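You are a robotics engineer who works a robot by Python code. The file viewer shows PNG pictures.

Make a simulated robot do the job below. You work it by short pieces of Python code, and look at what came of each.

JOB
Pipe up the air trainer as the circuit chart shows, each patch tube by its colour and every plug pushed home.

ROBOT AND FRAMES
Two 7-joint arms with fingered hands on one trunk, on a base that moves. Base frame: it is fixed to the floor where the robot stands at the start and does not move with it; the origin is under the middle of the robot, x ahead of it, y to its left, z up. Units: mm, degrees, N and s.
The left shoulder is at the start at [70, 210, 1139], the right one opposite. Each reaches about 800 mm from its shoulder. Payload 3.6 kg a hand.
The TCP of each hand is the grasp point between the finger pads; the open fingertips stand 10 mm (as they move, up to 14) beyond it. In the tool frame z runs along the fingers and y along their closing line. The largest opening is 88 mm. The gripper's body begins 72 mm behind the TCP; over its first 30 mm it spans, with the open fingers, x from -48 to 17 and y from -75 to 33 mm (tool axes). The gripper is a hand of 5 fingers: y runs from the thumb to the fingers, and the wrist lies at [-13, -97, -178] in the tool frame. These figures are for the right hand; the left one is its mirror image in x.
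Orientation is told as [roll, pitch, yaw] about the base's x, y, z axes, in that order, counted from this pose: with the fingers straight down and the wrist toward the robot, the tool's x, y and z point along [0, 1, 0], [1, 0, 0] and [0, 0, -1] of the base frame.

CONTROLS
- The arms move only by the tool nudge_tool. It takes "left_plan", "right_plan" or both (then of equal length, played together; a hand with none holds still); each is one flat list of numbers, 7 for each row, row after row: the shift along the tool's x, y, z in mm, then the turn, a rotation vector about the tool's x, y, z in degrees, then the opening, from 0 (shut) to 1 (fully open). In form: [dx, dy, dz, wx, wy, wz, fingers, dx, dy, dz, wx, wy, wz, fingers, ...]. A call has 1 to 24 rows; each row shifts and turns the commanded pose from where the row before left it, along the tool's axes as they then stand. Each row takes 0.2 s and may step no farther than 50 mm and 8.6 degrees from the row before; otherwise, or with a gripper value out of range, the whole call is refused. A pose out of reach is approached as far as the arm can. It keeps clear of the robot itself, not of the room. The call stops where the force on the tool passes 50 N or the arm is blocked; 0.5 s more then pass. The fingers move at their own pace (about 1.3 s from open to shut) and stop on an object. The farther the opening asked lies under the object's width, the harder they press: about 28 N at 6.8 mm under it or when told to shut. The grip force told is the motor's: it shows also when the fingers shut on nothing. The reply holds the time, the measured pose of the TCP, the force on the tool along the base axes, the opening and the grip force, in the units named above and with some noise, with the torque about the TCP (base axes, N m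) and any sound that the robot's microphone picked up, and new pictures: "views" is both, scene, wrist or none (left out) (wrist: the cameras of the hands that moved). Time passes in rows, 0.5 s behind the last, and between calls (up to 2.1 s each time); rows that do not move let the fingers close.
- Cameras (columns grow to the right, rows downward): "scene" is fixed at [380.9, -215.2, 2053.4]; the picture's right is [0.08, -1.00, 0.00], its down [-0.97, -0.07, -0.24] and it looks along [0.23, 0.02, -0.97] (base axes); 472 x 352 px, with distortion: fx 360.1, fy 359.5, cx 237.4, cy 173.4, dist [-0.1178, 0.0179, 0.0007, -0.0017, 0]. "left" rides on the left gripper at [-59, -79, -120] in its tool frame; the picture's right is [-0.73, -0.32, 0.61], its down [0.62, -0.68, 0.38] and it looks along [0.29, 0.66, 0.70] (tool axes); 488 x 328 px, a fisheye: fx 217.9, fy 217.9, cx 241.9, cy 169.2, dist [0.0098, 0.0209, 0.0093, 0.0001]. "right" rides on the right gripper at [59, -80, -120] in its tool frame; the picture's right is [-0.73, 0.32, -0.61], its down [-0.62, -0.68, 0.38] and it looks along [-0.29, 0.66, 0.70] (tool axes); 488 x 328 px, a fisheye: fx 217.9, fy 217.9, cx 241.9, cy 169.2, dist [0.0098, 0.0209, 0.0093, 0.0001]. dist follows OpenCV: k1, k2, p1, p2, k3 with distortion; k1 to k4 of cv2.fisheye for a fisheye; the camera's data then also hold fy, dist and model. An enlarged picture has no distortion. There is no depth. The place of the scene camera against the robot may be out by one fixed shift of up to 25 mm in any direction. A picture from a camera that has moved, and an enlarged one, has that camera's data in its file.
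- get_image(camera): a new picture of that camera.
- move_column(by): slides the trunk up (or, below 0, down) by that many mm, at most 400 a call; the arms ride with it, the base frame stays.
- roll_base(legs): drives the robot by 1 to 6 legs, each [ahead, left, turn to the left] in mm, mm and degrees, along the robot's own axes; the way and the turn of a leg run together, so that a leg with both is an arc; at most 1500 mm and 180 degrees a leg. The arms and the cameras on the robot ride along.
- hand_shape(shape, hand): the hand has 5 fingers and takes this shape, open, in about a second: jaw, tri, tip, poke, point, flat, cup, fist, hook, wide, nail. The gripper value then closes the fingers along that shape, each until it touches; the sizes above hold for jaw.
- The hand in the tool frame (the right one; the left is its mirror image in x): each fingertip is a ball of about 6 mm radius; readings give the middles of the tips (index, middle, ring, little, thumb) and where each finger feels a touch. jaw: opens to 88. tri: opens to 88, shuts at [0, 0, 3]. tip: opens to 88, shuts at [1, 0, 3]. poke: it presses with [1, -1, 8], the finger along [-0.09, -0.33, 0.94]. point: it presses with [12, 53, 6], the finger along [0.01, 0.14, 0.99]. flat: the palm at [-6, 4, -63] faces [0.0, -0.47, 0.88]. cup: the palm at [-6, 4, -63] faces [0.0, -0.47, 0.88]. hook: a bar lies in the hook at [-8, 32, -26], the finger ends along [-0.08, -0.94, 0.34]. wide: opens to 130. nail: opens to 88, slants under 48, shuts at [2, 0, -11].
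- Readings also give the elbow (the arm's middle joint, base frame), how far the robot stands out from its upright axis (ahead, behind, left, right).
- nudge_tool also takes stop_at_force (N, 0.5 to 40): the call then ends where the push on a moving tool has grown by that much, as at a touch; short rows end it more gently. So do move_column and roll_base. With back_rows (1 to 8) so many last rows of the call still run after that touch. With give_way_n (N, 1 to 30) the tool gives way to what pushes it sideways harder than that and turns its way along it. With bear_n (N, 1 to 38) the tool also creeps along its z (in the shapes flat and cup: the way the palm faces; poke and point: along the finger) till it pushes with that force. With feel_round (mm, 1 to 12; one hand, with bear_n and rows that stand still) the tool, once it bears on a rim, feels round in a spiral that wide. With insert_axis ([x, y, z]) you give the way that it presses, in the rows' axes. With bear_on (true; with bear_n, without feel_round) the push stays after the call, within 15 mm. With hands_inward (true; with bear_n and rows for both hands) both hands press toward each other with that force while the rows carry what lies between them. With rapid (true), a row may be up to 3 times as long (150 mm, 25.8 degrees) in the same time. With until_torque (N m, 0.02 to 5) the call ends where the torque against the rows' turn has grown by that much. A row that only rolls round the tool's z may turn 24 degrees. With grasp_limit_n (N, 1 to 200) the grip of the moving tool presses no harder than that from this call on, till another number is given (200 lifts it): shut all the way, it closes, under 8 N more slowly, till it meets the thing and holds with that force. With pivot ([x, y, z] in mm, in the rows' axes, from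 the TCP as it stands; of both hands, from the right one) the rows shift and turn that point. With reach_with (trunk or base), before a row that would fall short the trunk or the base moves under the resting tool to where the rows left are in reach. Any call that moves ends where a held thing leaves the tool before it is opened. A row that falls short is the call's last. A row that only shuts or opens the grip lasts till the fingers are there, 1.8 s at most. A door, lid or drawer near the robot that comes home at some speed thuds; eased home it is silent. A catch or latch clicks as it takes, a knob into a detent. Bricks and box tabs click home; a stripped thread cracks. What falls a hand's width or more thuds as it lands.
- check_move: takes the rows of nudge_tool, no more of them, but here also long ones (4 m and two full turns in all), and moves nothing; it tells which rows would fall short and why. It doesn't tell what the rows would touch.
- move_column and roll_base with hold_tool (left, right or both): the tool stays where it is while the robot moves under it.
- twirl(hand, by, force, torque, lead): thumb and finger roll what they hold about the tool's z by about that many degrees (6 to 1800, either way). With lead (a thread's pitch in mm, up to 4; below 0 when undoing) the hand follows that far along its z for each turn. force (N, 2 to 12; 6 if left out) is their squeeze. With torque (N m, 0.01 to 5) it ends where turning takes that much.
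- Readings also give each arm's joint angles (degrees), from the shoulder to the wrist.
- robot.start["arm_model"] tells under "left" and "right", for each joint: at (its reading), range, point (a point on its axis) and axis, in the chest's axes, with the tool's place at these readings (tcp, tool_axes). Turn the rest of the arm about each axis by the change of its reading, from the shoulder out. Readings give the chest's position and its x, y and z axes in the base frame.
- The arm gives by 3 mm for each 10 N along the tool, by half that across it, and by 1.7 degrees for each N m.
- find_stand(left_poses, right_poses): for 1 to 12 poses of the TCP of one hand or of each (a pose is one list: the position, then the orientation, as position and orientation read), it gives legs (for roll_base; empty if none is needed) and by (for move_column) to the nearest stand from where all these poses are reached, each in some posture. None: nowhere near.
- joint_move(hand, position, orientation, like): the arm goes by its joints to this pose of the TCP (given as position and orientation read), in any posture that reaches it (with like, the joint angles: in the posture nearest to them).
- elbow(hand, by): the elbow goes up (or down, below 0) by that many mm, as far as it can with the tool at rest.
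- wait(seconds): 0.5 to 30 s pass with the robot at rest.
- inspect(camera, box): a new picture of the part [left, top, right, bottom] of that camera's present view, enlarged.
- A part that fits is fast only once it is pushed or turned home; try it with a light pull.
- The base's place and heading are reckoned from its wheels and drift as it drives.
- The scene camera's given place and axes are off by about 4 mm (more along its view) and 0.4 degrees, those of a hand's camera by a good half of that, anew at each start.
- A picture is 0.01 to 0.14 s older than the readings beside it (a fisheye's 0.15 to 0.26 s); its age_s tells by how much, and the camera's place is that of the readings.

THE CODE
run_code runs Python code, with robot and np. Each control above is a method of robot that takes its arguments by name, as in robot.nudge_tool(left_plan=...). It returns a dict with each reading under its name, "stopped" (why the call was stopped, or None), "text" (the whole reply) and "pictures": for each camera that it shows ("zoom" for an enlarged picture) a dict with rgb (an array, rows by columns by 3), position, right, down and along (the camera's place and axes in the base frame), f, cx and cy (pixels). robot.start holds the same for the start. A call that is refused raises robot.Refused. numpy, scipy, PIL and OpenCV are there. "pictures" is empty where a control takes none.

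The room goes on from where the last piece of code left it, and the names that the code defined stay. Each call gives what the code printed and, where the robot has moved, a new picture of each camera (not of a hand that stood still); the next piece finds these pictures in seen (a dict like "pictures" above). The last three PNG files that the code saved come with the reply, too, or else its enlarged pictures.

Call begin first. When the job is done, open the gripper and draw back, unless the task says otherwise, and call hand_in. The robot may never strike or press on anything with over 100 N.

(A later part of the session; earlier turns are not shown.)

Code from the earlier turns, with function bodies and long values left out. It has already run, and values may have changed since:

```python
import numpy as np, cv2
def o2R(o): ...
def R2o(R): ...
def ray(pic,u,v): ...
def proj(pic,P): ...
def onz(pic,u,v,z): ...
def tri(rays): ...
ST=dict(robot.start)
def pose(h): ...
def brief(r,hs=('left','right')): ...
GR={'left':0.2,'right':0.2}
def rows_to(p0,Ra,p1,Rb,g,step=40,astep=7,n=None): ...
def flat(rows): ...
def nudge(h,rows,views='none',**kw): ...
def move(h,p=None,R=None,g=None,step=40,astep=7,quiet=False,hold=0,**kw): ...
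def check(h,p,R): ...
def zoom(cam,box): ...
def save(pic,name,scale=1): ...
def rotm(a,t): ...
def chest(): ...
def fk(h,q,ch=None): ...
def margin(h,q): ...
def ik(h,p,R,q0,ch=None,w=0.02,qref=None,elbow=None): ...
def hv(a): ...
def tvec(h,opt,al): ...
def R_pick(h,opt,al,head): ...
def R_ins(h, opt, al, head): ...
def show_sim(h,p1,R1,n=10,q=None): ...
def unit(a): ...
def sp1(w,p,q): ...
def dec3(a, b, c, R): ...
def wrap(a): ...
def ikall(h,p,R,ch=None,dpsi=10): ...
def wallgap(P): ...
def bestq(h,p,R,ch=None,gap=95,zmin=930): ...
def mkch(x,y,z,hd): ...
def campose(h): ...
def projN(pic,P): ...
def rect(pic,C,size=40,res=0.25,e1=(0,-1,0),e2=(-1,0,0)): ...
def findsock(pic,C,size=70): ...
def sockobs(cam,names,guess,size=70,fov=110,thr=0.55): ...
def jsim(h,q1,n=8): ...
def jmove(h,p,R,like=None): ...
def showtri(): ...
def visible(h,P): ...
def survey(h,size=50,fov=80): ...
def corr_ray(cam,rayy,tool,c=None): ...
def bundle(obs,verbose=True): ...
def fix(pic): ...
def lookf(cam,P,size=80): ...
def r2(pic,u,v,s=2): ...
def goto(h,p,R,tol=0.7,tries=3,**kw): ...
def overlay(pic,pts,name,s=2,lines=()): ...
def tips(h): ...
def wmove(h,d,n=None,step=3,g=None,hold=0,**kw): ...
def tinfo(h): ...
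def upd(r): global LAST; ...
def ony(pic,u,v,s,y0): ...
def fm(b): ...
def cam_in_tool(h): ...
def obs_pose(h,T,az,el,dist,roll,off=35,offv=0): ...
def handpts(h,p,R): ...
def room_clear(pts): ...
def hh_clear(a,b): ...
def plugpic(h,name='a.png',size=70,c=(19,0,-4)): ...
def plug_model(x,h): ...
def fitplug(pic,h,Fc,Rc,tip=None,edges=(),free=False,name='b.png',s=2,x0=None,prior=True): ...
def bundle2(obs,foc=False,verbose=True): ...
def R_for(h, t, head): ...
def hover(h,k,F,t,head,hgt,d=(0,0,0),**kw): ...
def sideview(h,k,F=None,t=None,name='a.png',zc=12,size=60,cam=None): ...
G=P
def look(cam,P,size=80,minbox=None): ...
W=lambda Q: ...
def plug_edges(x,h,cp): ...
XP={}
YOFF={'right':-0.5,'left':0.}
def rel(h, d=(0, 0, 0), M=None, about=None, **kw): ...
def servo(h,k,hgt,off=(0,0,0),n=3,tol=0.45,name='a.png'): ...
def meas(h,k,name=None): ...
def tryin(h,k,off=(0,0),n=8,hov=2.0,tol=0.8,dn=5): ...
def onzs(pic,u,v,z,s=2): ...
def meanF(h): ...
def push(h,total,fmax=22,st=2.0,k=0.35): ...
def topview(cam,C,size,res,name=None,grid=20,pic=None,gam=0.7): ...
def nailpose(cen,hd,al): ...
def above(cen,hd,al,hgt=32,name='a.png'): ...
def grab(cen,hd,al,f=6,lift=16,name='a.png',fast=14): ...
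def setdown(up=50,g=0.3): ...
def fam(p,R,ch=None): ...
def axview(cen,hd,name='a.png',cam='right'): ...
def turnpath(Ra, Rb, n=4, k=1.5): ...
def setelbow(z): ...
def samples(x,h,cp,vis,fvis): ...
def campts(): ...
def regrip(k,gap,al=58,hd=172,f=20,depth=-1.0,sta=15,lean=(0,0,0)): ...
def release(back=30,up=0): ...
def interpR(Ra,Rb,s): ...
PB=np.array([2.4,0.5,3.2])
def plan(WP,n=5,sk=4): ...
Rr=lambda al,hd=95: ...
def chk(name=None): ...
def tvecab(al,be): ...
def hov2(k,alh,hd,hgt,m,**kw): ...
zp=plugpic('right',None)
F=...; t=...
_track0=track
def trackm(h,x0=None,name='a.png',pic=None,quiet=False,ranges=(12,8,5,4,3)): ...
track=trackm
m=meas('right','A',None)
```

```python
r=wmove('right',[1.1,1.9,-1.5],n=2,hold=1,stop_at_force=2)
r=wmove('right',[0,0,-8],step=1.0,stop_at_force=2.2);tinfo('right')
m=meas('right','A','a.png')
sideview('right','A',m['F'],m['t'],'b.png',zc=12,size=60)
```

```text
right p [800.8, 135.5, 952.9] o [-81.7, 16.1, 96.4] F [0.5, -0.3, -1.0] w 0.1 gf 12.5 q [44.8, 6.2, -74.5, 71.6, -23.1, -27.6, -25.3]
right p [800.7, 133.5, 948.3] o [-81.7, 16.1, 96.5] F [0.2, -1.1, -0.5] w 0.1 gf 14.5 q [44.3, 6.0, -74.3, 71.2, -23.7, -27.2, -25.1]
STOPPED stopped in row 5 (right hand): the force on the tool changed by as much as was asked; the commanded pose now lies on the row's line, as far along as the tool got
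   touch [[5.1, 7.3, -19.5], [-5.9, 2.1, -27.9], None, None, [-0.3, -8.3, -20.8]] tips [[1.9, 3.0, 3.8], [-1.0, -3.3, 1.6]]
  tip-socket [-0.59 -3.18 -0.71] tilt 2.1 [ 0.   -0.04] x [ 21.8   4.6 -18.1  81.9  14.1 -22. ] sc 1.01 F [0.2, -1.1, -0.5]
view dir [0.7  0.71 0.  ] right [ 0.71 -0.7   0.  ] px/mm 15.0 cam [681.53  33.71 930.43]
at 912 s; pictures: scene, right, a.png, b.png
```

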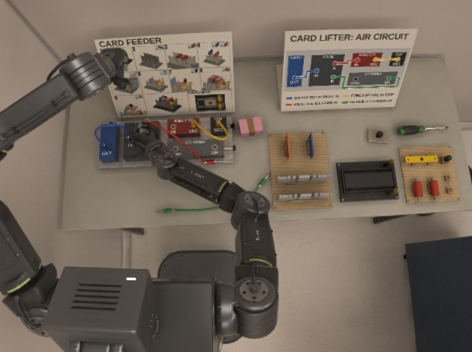

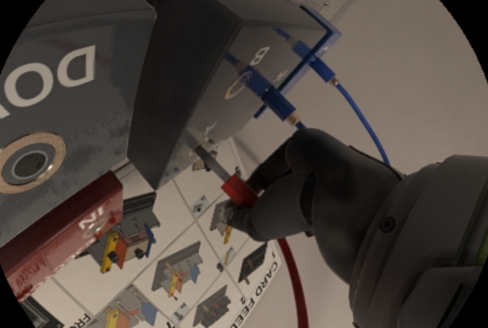

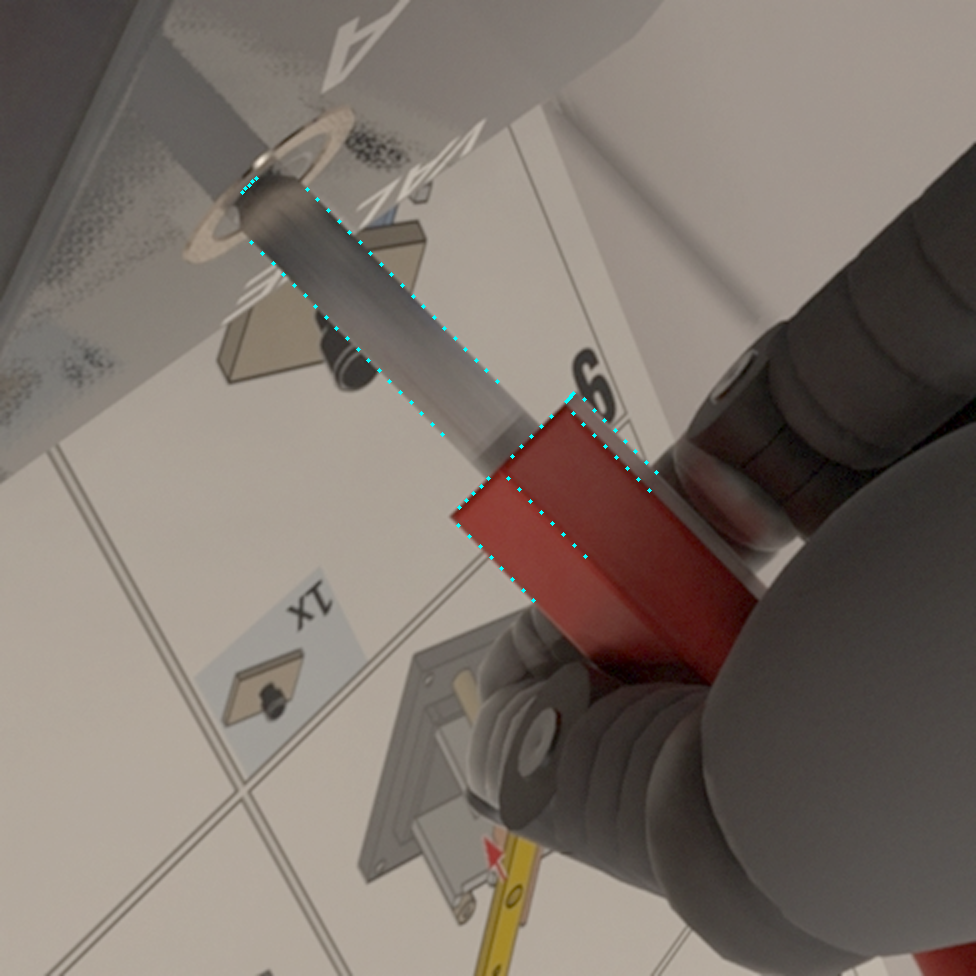

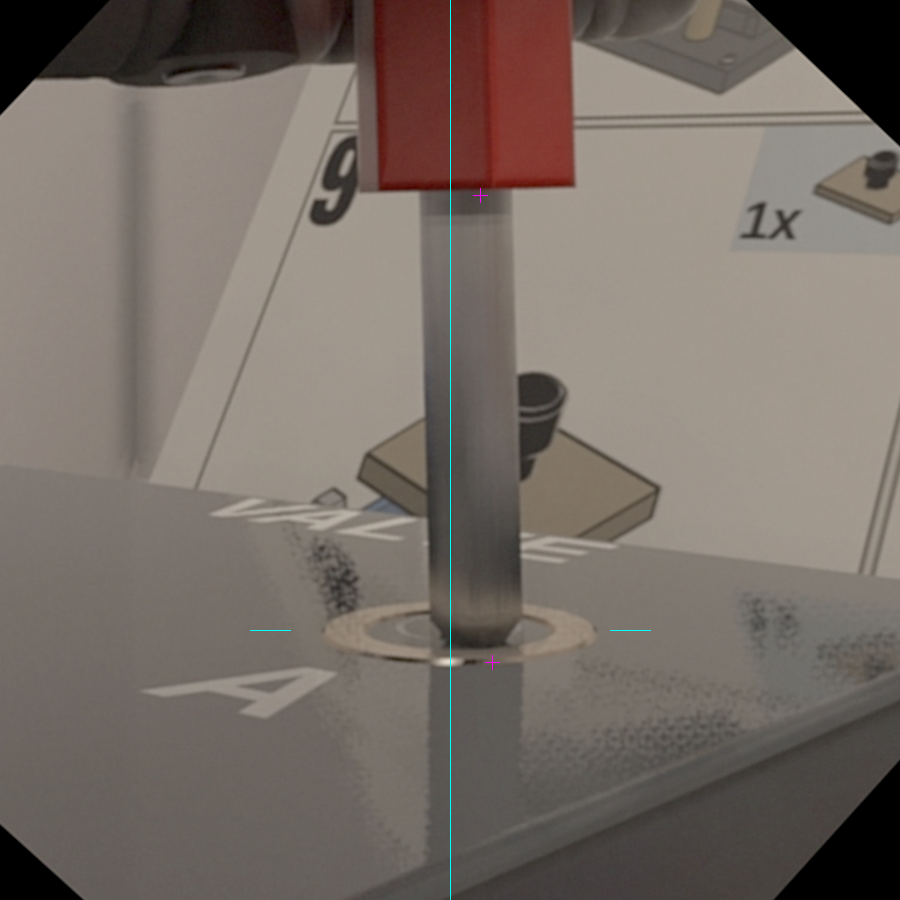

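```python
r=wmove('right',[0,0,1.5],n=1)
r=wmove('right',[1.0,2.8,0],n=2,hold=1)
r=wmove('right',[0,0,-9],step=1.0,stop_at_force=2.2);tinfo('right')
m=meas('right','A','a.png')
sideview('right','A',m['F'],m['t'],'b.png',zc=12,size=60)
```

```text
right p [800.7, 134.6, 949.7] o [-81.7, 16.2, 96.4] F [-0.2, 0.1, -0.6] w 0.1 gf 12.6 q [44.4, 6.0, -74.3, 71.2, -23.6, -27.4, -25.2]
right p [800.6, 138.8, 951.4] o [-81.7, 16.2, 96.4] F [0.3, 0.4, -0.5] w 0.1 gf 13.0 q [44.7, 5.5, -74.3, 70.6, -23.5, -27.2, -25.2]
right p [801.1, 139.0, 942.7] o [-81.7, 16.2, 96.4] F [0.4, -0.8, -0.9] w 0.1 gf 13.1 q [43.4, 4.6, -73.4, 68.7, -25.9, -25.9, -24.3]
   touch [[5.7, 7.9, -20.5], [-7.5, 0.0, -27.4], None, None, [-0.2, -7.1, -19.4]] tips [[1.9, 3.0, 3.8], [-0.3, -3.0, 2.5]]
  tip-socket [ 0.14 -1.85 -8.45] tilt 5.2 [-0.01 -0.09] x [ 22.6   4.6 -17.2  83.2  11.1 -22.8] sc 0.73 F [0.4, -0.8, -0.9]
view dir [0.71 0.7  0.  ] right [ 0.7  -0.71  0.  ] px/mm 15.0 cam [681.92  36.81 923.54]
at 916 s; pictures: scene, right, a.png, b.png
```

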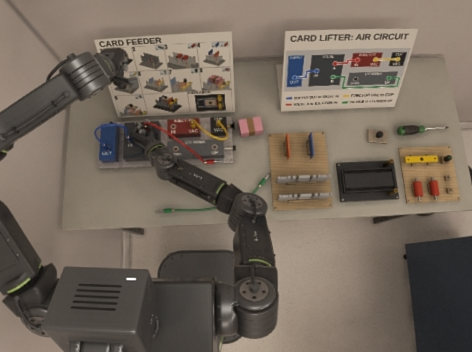

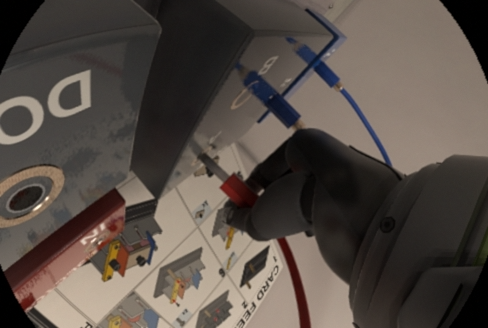

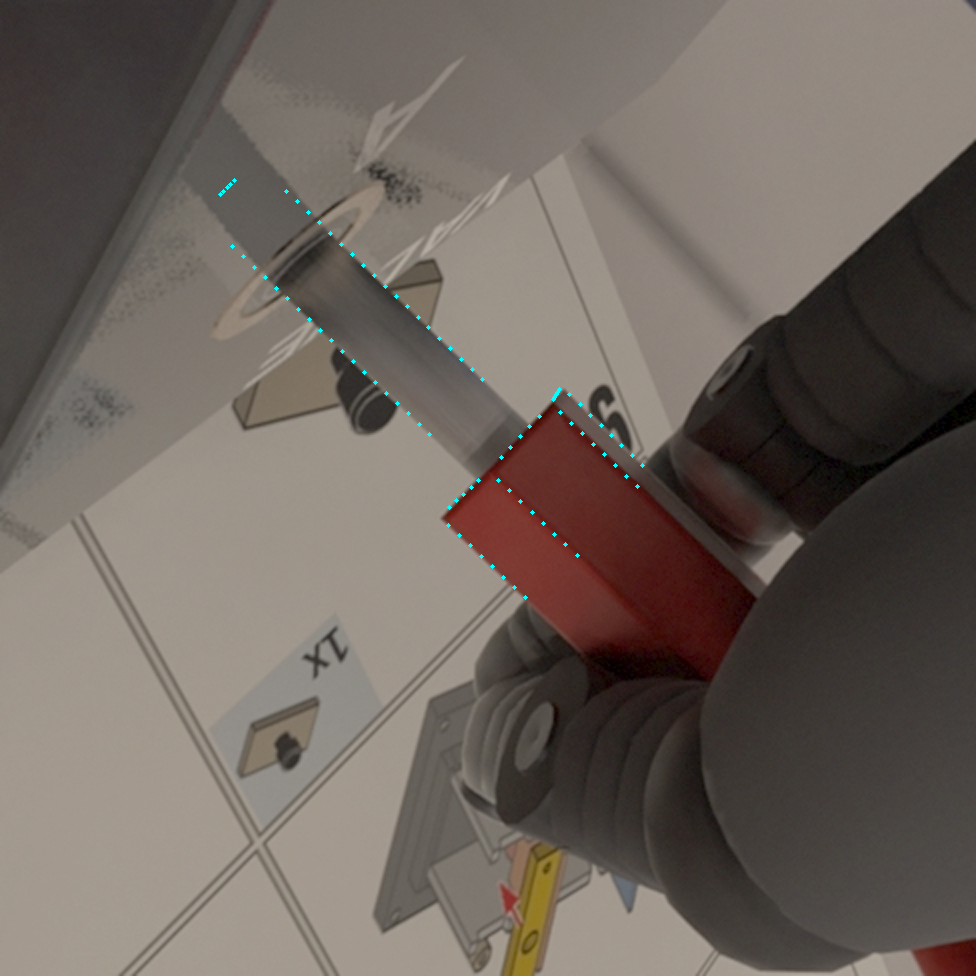

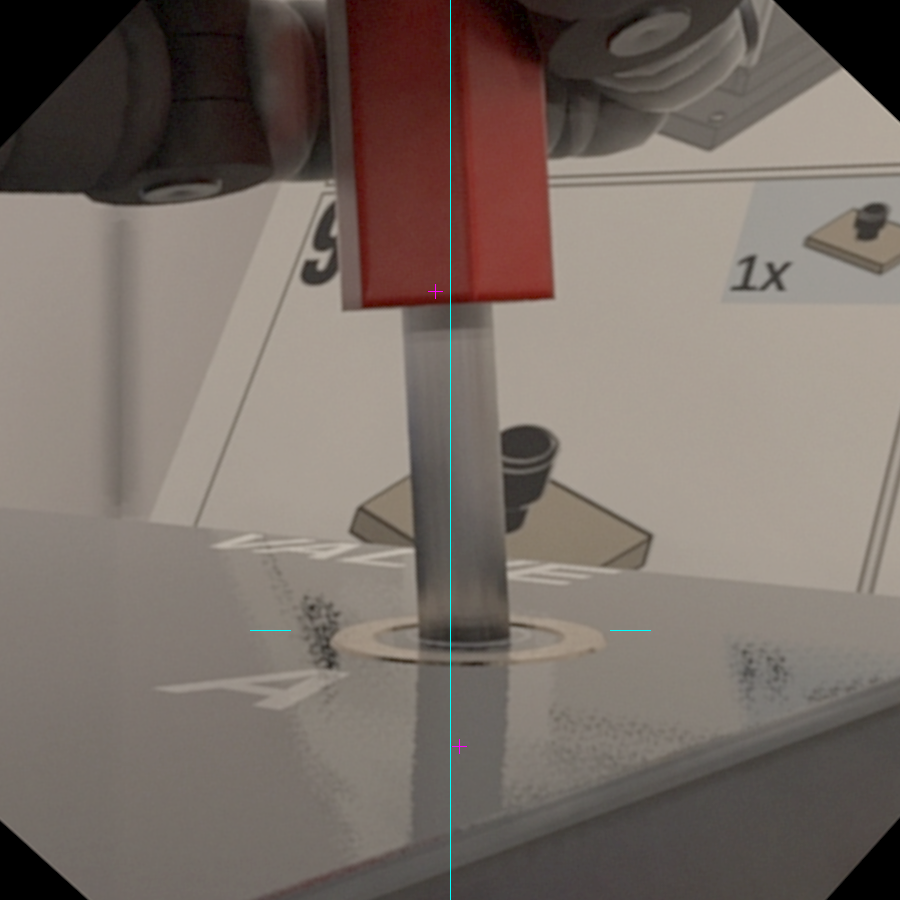

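```python
r=wmove('right',[0,-2.5,0],n=2,hold=1)
r=wmove('right',[0,0,-11],step=1.0,stop_at_force=5);tinfo('right')
m=meas('right','A',None)
sideview('right','A',m['F'],m['t'],'b.png',zc=20,size=80)
topview('left',[740,60,900],(400,260),0.4,'c.png',20)
```

```text
right p [801.6, 135.6, 941.9] o [-81.7, 16.1, 96.4] F [-0.4, 0.2, -0.4] w 0.1 gf 12.2 q [43.4, 5.1, -73.4, 69.1, -25.8, -25.8, -24.3]
right p [800.4, 135.9, 936.7] o [-81.6, 16.0, 96.4] F [0.4, 0.8, 1.0] w 0.1 gf 17.7 q [42.8, 4.9, -73.1, 68.6, -26.6, -25.3, -24.0]
STOPPED stopped in row 8 (right hand): the force on the tool changed by as much as was asked; the commanded pose now lies on the row's line, as far along as the tool got
   touch [[4.3, 10.1, -20.2], [-3.2, 3.4, -27.8], None, None, [-1.1, -7.0, -20.4]] tips [[1.9, 3.0, 3.8], [-1.3, -3.2, 1.3]]
  tip-socket [  0.84  -0.02 -12.95] tilt 1.0 [ 0.02 -0.01] x [ 20.3   6.9 -15.8  80.9  15.7 -23. ] sc 0.77 F [0.4, 0.8, 1.0]
view dir [0.71 0.71 0.  ] right [ 0.71 -0.71  0.  ] px/mm 11.25 cam [680.43  33.21 918.04]
at 918 s; pictures: scene, right, b.png, c.png
```

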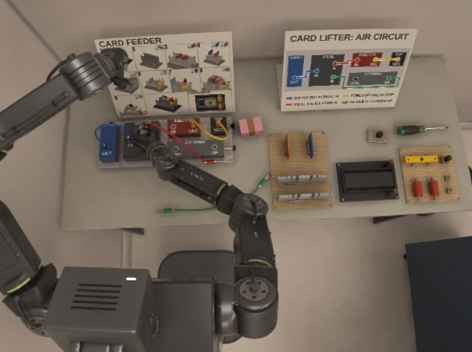

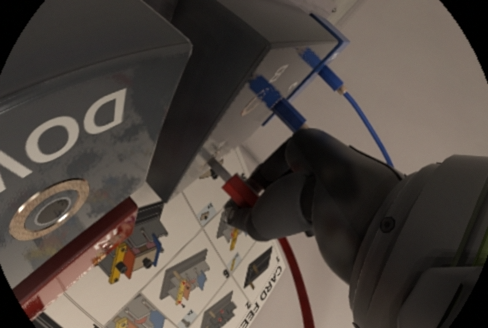

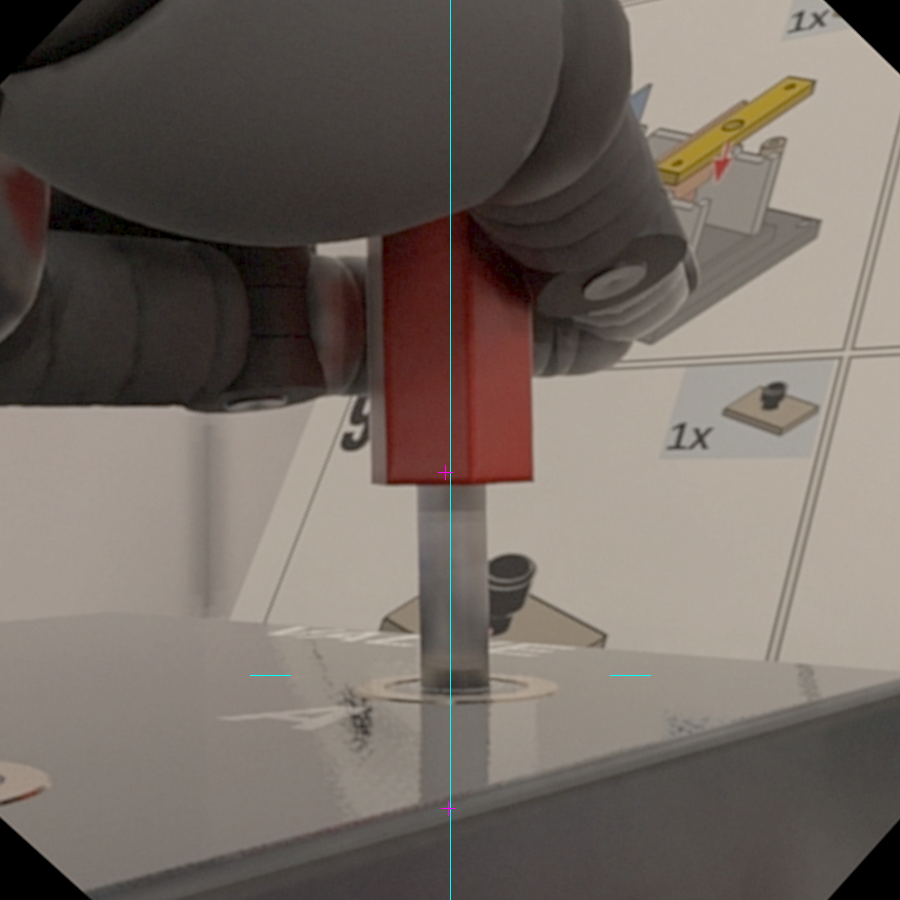

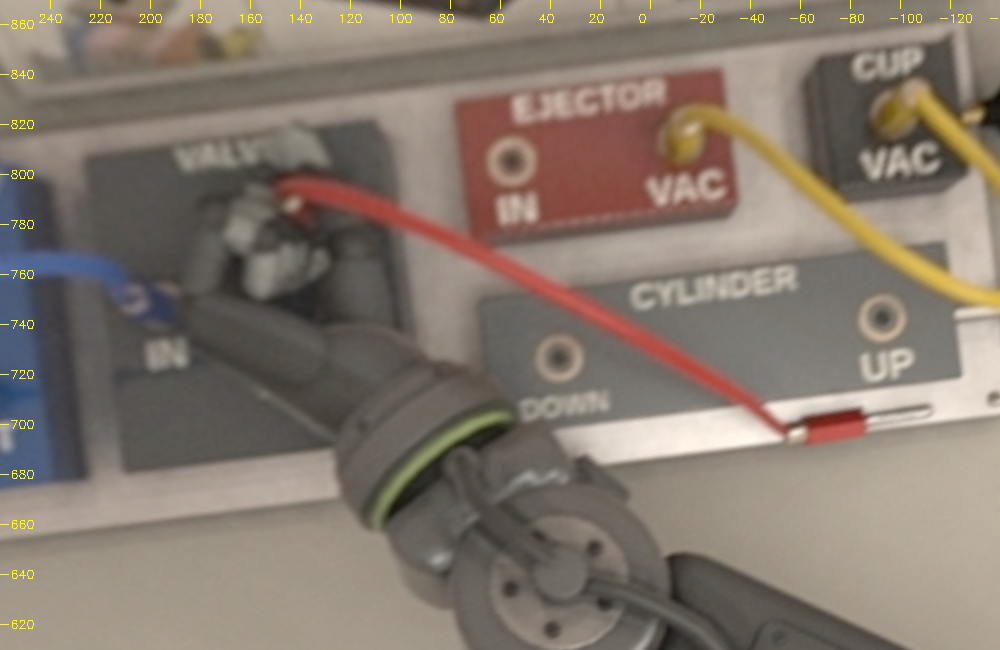

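```python
release(10,0);tinfo('right')
r=wmove('right',12*hv(192)+[0,0,10],step=3,stop_at_force=4);tinfo('right')
sideview('right','A',name='a.png',zc=28,size=100)
if not r['stopped']:
    regrip('A',18,al=58,hd=198,sta=31,depth=3.0,f=14)
    sideview('right','A',name='b.png',zc=28,size=90)
```

```text
right p [789.7, 133.6, 937.6] o [-81.7, 16.2, 96.4] F [0.0, 0.0, 0.2] w 27.4 gf 0.0 q [41.8, 5.7, -73.3, 71.1, -27.0, -26.9, -24.4]
   touch None tips [[-0.2, 20.5, 3.8], [0.0, -21.4, 3.2]]
right p [779.2, 133.1, 948.5] o [-81.7, 16.1, 96.5] F [-0.6, -0.4, -0.1] w 27.4 gf 0.1 q [41.9, 7.6, -74.3, 76.3, -24.6, -30.3, -26.0]
   touch None tips [[-0.2, 20.5, 3.8], [0.0, -21.4, 3.2]]
view dir [0.76 0.65 0.  ] right [ 0.65 -0.76  0.  ] px/mm 9.0 cam [660.32  31.41 930.04]
right p [769.2, 130.2, 956.2] o [-57.8, 0.2, 107.5] F [-0.2, -0.9, 0.2] w 27.4 gf 0.0 q [59.3, 15.4, -87.7, 80.2, 22.1, -19.4, -25.8]
   err [-0.92 -1.08 -1.62] elbow [546.8, -270.1, 1131.8] gap 739
right p [777.6, 133.8, 952.2] o [-58.1, -0.2, 108.0] F [0.6, -0.5, 0.8] w 27.4 gf 0.1 q [60.2, 14.2, -88.9, 76.8, 23.4, -16.5, -26.3]
   err [-0.59 -0.1  -0.32] elbow [551.6, -262.1, 1134.7] gap 732
   touch None tips [[-0.2, 20.5, 3.8], [0.0, -21.4, 3.2]]
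right p [777.6, 133.4, 952.1] o [-58.1, -0.3, 108.0] F [-0.2, -0.4, 0.3] w 3.5 gf 13.8 q [60.1, 14.2, -88.9, 76.8, 23.3, -16.4, -26.3]
   touch [[0.5, 5.9, 3.6], None, None, None, [-0.6, -4.5, 3.0]] tips [[1.3, 10.0, 3.4], [0.3, -7.3, 3.7]]
view dir [0.67 0.74 0.  ] right [ 0.74 -0.67  0.  ] px/mm 10.0 cam [673.3   16.39 966.37]
at 929 s; pictures: scene, right, a.png, b.png
```

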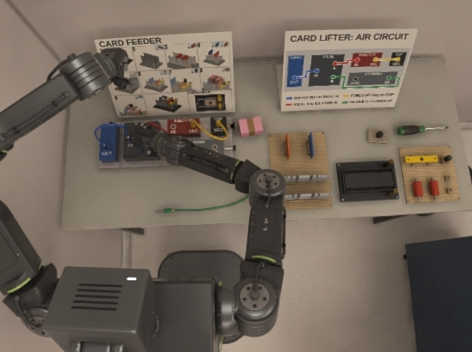

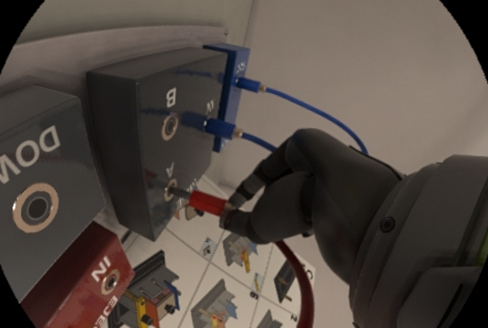

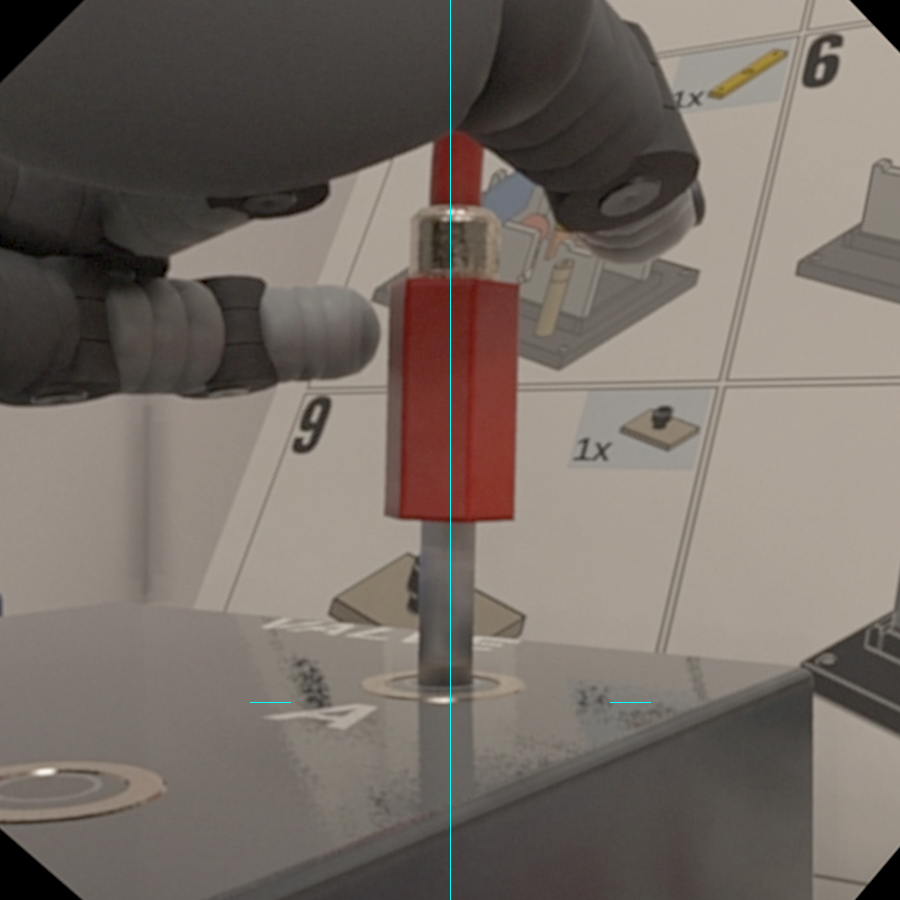

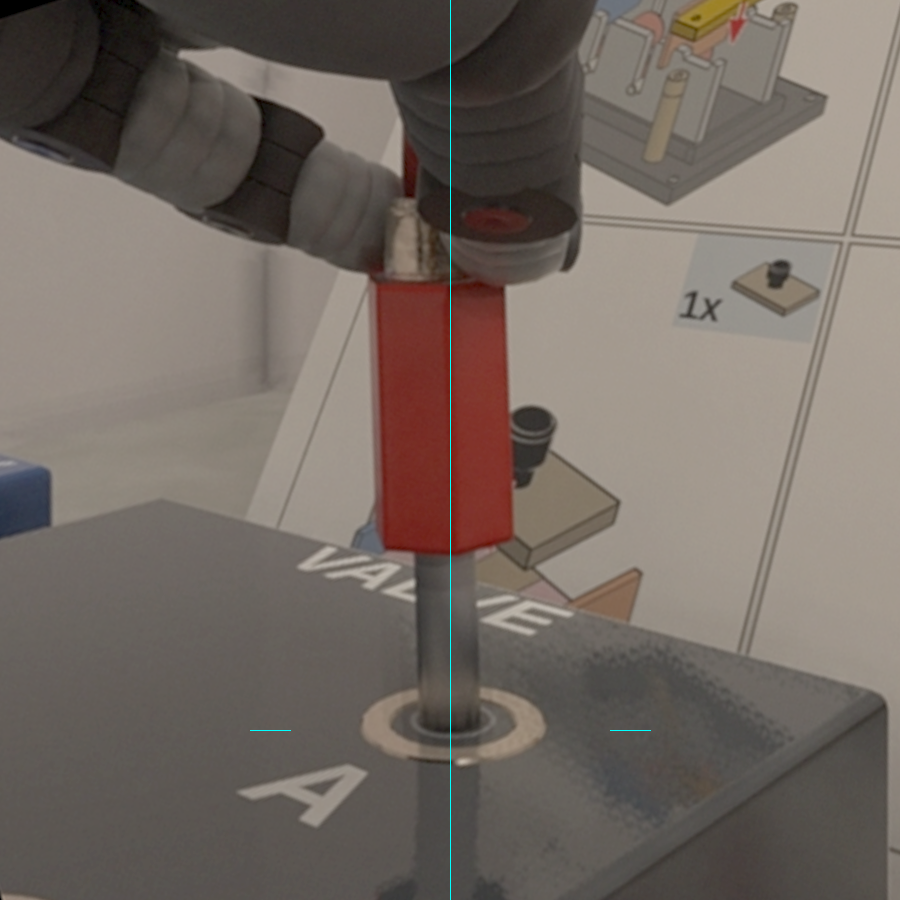

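```python
r=wmove('right',[1.1,-1.0,-0.5],n=2,hold=1)
Fm=push('right',29,fmax=18.5,k=0.15)
tinfo('right')
sideview('right','A',name='b.png',zc=15,size=70)
```

```text
right p [777.8, 134.8, 951.1] o [-58.2, -0.3, 108.2] F [0.6, -0.6, 1.3] w 3.4 gf 13.9 q [60.1, 14.3, -88.9, 76.8, 23.3, -16.2, -26.3]
  z 952.0 [778.1 133. ] F [-0.27  0.11  4.  ] w 3.4 
  z 948.6 [778.4 132.6] F [-0.46  0.21  4.11] w 3.4 
  z 948.5 [777.7 133.3] F [-0.34 -0.01  3.69] w 3.4 
  z 945.8 [778.5 132.9] F [-0.43 -0.3   4.46] w 3.4 
  z 945.7 [777.8 133. ] F [-0.41 -0.97  6.08] w 3.4 
  z 943.2 [778.3 133.4] F [ 0.   -1.12  8.06] w 3.4 
  z 942.4 [777.7 132.1] F [-0.17 -1.78 10.41] w 3.4 
  z 941.0 [776.9 132.8] F [-0.14 -1.4  12.32] w 3.3 
  z 940.0 [777.4 132.6] F [-0.44 -2.24 14.17] w 3.4 
  z 938.9 [776.6 132.9] F [-0.19 -2.11 16.45] w 3.4 
  z 935.6 [777.8 133. ] F [-0.46 -1.17 13.24] w 3.4 
  z 932.8 [777.3 132.1] F [-0.42 -0.3  11.94] w 3.3 
   >> heard: snap
  z 930.1 [777.4 131.4] F [ 0.58  0.07 12.02] w 3.3 
  z 929.8 [777.5 131.1] F [ 0.12 -0.21 13.6 ] w 3.3 
  z 929.6 [776.9 133.7] F [ 1.17 -0.1  16.19] w 3.0 
  z 929.8 [777.  133.3] F [ 2.93 -0.26 23.73] w 3.0 
   touch [[1.3, 8.7, 3.6], None, None, None, [-3.3, -3.0, 2.0]] tips [[0.7, 7.5, 3.6], [-3.6, -6.6, 2.0]]
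view dir [0.66 0.75 0.  ] right [ 0.75 -0.66  0.  ] px/mm 12.857142857142858 cam [673.1   12.38 940.63]
at 945 s; pictures: scene, right, b.png
```

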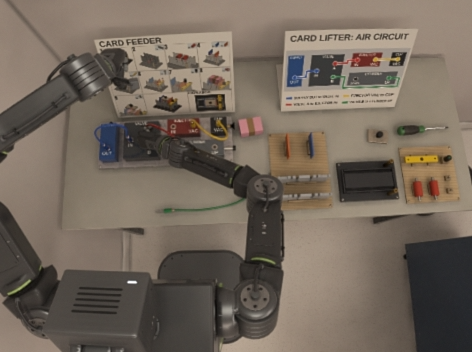

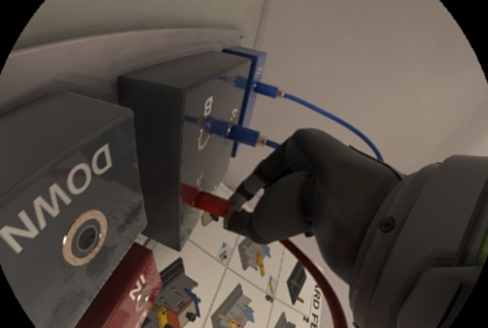

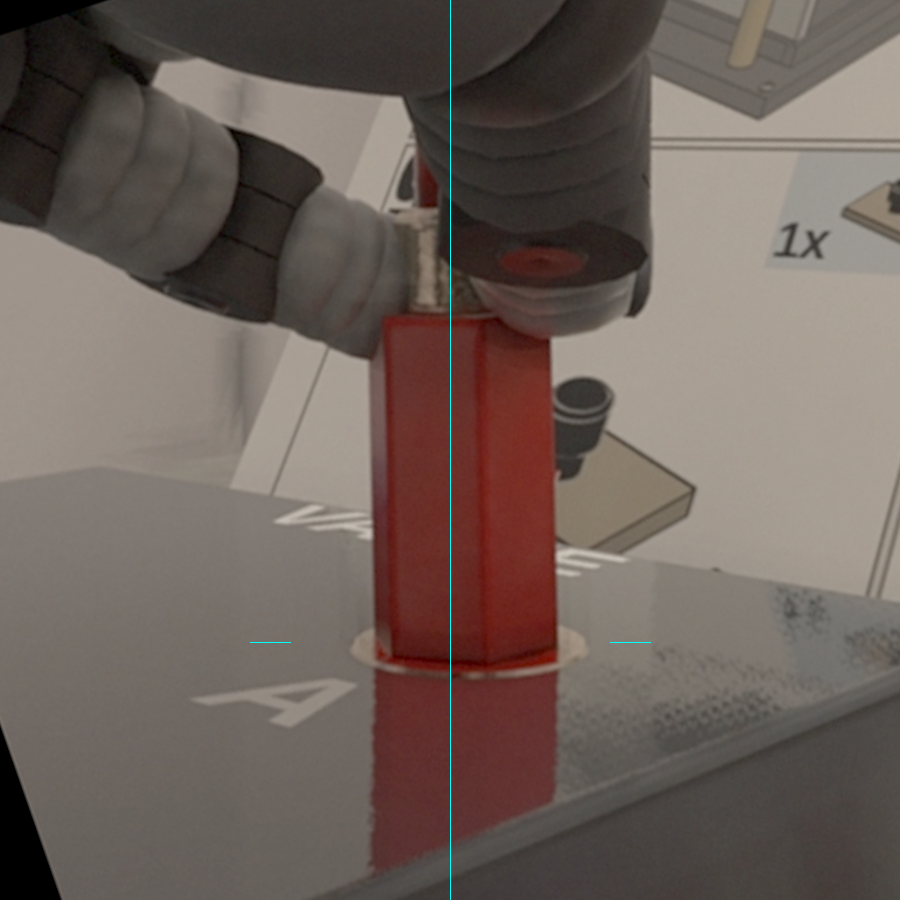

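```python
release(50,20)
r=wmove('right',80*hv(200)+[0,0,30],step=15)
topview('left',[700,-30,865],(360,240),0.36,'c.png',20)
topview('scene',[700,-30,865],(360,240),0.36,'b.png',20)
topview('right',[700,-80,868],(160,120),0.16,'a.png',10)
```

```text
right p [768.0, 128.8, 930.0] o [-58.2, -0.3, 108.1] F [-0.2, -0.5, 0.5] w 27.5 gf 0.1 q [56.0, 14.5, -87.1, 76.4, 19.8, -15.5, -26.9]
right p [730.1, 115.7, 950.7] o [-58.2, -0.3, 108.1] F [-0.6, 0.1, -0.8] w 27.5 gf 0.1 q [52.4, 20.1, -83.5, 90.5, 15.4, -24.1, -25.6]
right p [654.1, 87.2, 979.9] o [-58.2, -0.3, 108.1] F [-0.3, 0.1, 0.3] w 27.5 gf 0.2 q [46.0, 28.3, -80.3, 112.8, 8.7, -37.4, -22.9]
at 953 s; pictures: scene, right, c.png, b.png, a.png
```

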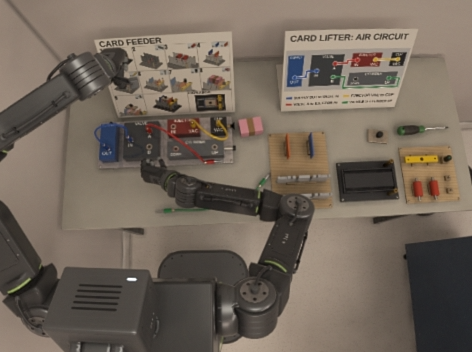

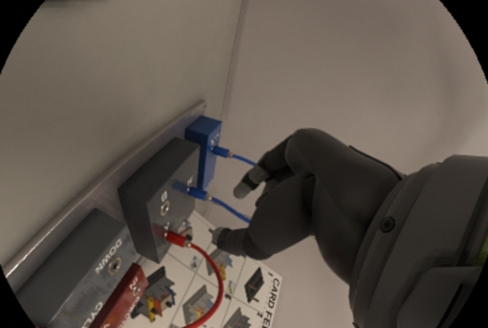

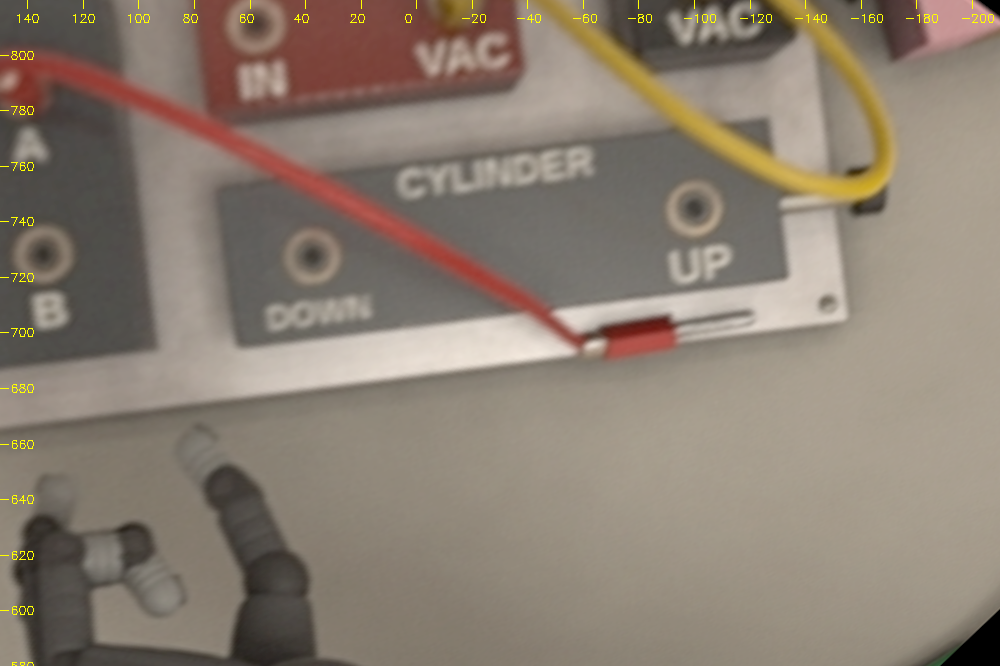

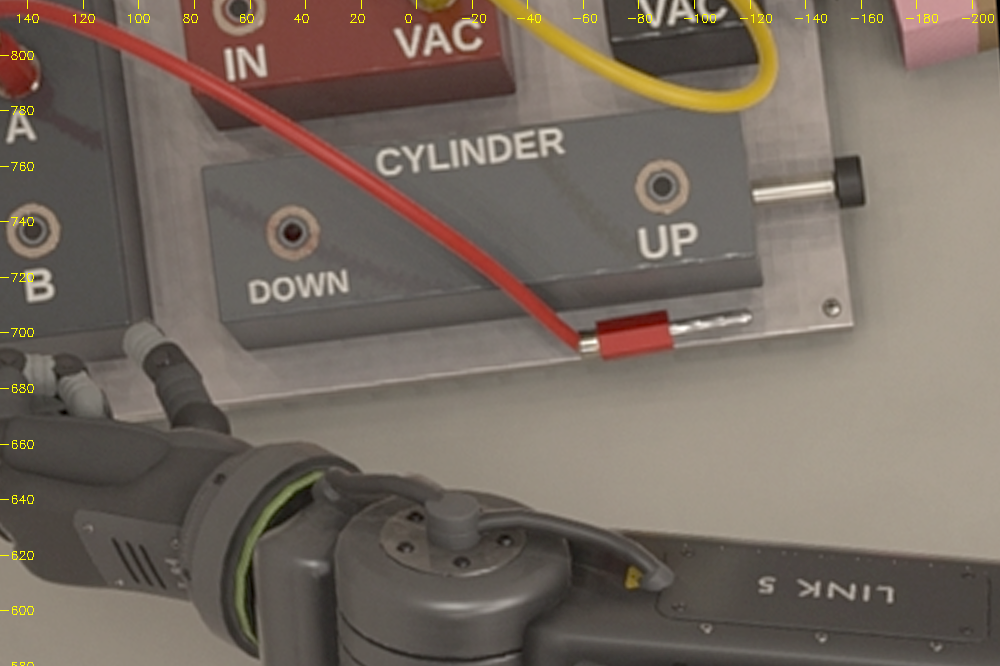

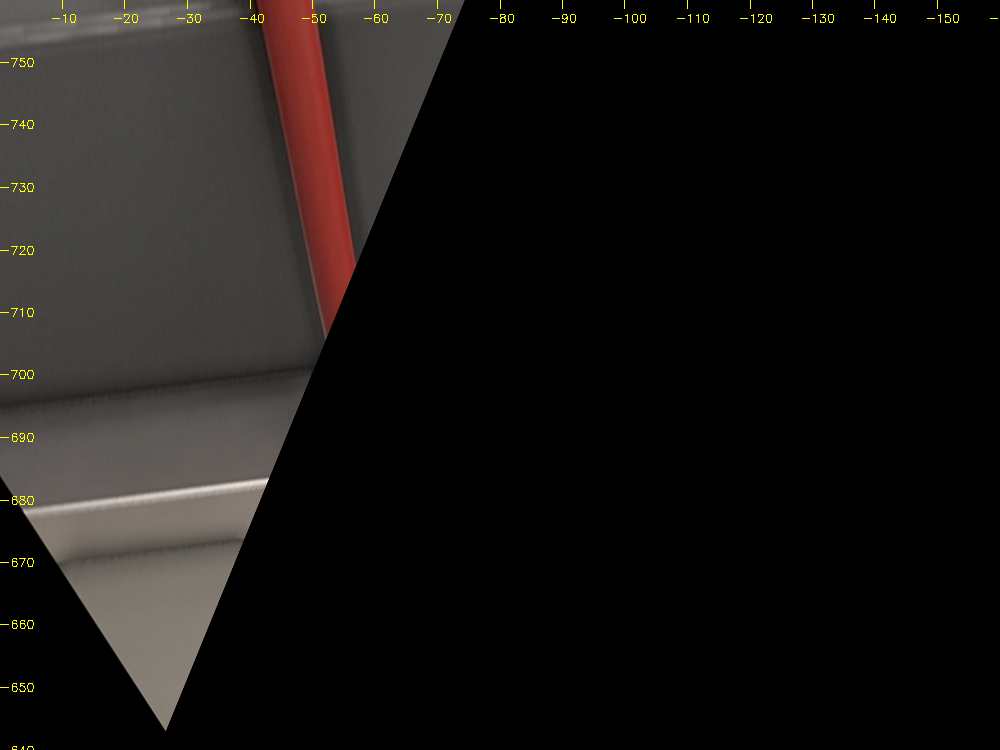

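```python
r=wmove('right',[-20,-60,0],step=15)
r=upd(robot.hand_shape(shape='poke',hand='right'));GR['right']=1.0
Rp=rotm([0,1,0],np.radians(-30))@o2R([0,0,30])
p,R=pose('right')
r=move('right',[635,-70,960],interpR(R,Rp,0.6),step=15,astep=6)
r=goto('right',np.array([680,-108,925.])-Rp@PB,Rp,tries=1,step=15,astep=6)
r=goto('right',np.array([698,-108,895.])-Rp@PB,Rp,tries=2,tol=1.2,step=6,stop_at_force=3)
print(ST['right_fingertips'])
topview('right',[700,-95,868],(140,100),0.14,'a.png',10)
topview('left',[700,-95,868],(200,160),0.2,'b.png',10)
```

```text
right p [636.0, 27.4, 982.0] o [-58.2, -0.3, 108.1] F [-1.0, -0.2, -0.5] w 27.5 gf 0.1 q [42.5, 39.8, -79.4, 122.4, 7.1, -35.1, -22.5]
right p [634.5, -70.1, 957.0] o [-37.6, -21.8, 67.0] F [-0.2, -1.0, 0.2] w 0.0 gf 0.1 q [8.6, 42.9, -51.2, 129.0, -14.5, -42.1, 14.1]
   err [-0.5 -0.1 -3. ] ang 0.45
right p [678.4, -109.6, 929.5] o [-15.9, -25.8, 33.5] F [0.4, 0.4, 1.2] w 0.0 gf 0.0 q [2.3, 33.7, -37.6, 121.4, -14.1, -47.8, 31.2]
   err [-0.66  0.73  1.35] elbow [335.0, -390.6, 1021.4] gap 837
right p [696.5, -110.5, 898.0] o [-16.0, -25.9, 33.6] F [0.5, -0.3, -0.4] w 0.0 gf 0.0 q [3.4, 31.4, -37.6, 113.1, -15.5, -41.7, 31.9]
   err [-0.56 -0.17 -0.15] elbow [336.3, -381.3, 1015.7] gap 828
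[[1.6, -0.5, 2.4], [-8.0, -1.9, -39.8], [-21.6, -5.7, -47.1], [-30.7, -6.6, -51.2], [4.8, -1.3, -33.8]]
at 964 s; pictures: scene, right, a.png, b.png
```

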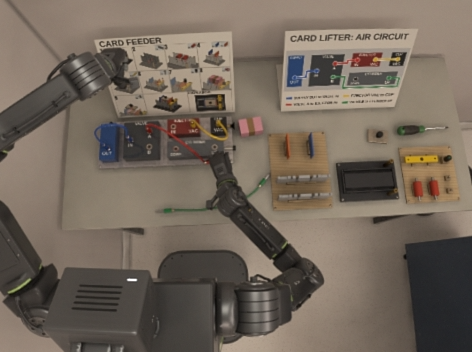

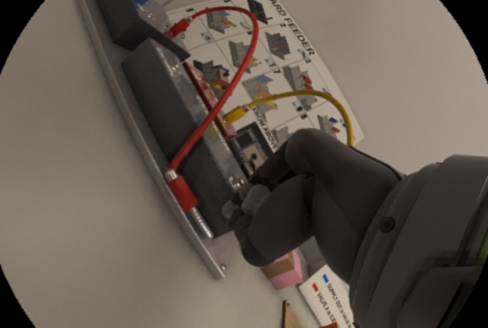

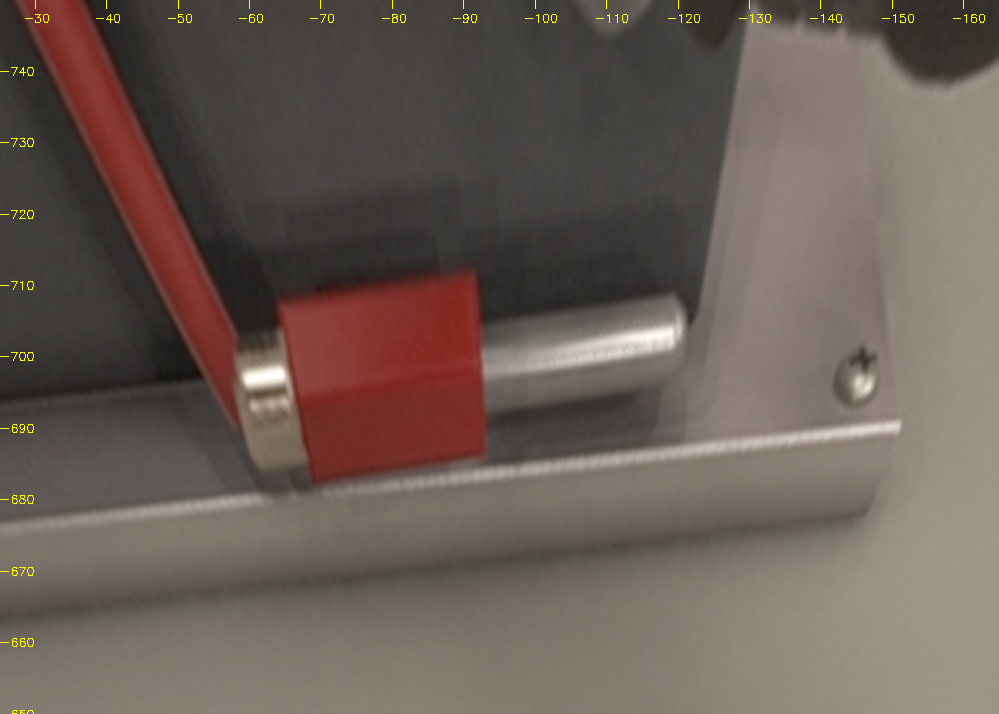

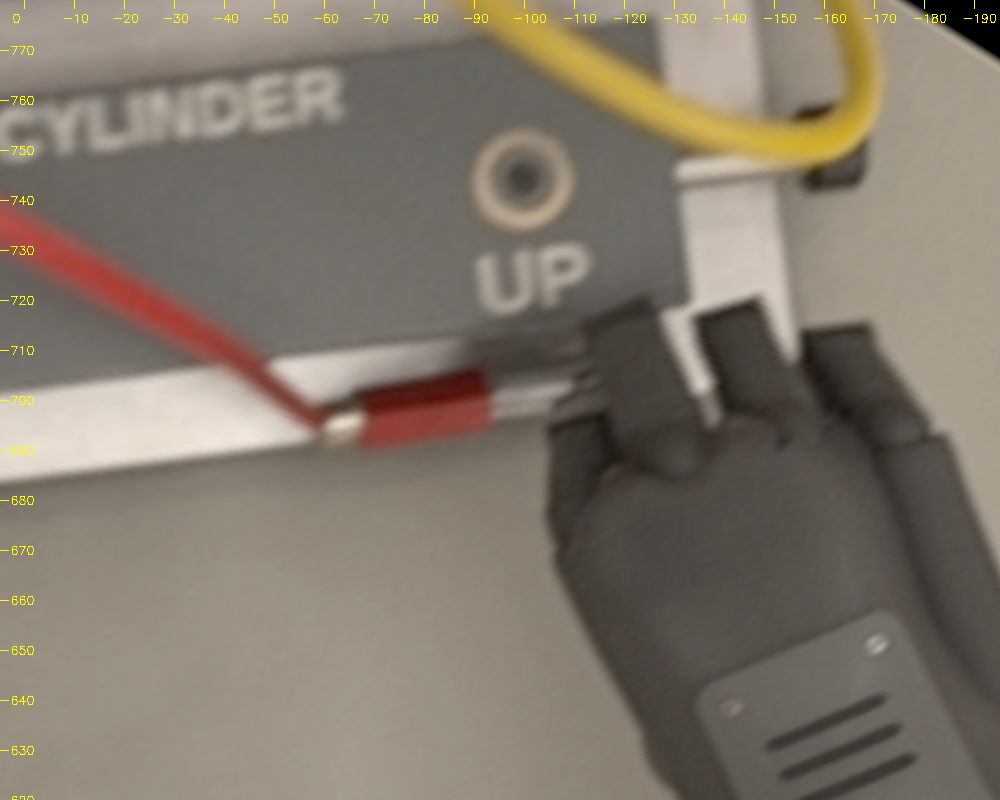

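```python
r=wmove('right',[-25,0,15],step=10)
Rp=R_ins('right','C',38,182)
PB=np.array([2.0,0,2.8])
r=goto('right',np.array([680,-108,905.])-Rp@PB,Rp,tries=1,step=10,astep=6)
r=goto('right',np.array([703,-108,884.])-Rp@PB,Rp,tries=2,tol=1.2,step=4,stop_at_force=2.5)
r=wmove('right',[9,0,0],step=1.0,stop_at_force=1.8);tinfo('right')
p,R=pose('right');print('ball',p+R@PB)
z=lookf('right',[705,-105,875],110);save(cv2.resize(np.asarray(z['rgb'],np.uint8),None,fx=2,fy=2,interpolation=cv2.INTER_CUBIC),'a.png')
topview('left',[700,-95,868],(200,160),0.2,'b.png',10)
```

```text
right p [673.0, -109.6, 913.7] o [-16.0, -25.9, 33.6] F [-0.7, -0.2, 0.1] w 0.0 gf 0.0 q [0.5, 33.6, -38.0, 119.7, -17.2, -45.4, 33.2]
right p [679.2, -110.5, 907.5] o [-37.8, 0.1, 92.1] F [-0.3, 0.4, 0.2] w 0.0 gf 0.1 q [44.1, 54.3, -79.4, 114.1, 30.4, -28.7, -21.7]
   err [-0.65 -2.49 -0.94] elbow [450.6, -459.6, 1143.4] gap 918
right p [702.9, -107.2, 888.0] o [-37.7, 0.1, 92.1] F [-0.4, -0.2, -1.0] w 0.0 gf 0.1 q [46.2, 50.7, -81.8, 106.1, 33.9, -24.5, -25.1]
   err [0.05 0.81 0.56] elbow [463.2, -441.3, 1138.2] gap 901
right p [706.0, -107.3, 888.0] o [-37.7, 0.1, 92.1] F [-0.5, -0.5, 0.1] w 0.0 gf 0.0 q [47.0, 50.4, -82.2, 105.4, 34.9, -24.3, -25.7]
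STOPPED stopped in row 7 (right hand): the force on the tool changed by as much as was asked; the commanded pose now lies on the row's line, as far along as the tool got
   touch [[-2.8, 2.1, 7.3], None, None, None, None] tips [[2.3, -0.5, 2.0], [4.8, -1.3, -33.8]]
ball [ 706.13 -107.3   884.56]
at 971 s; pictures: scene, right, a.png, b.png
```

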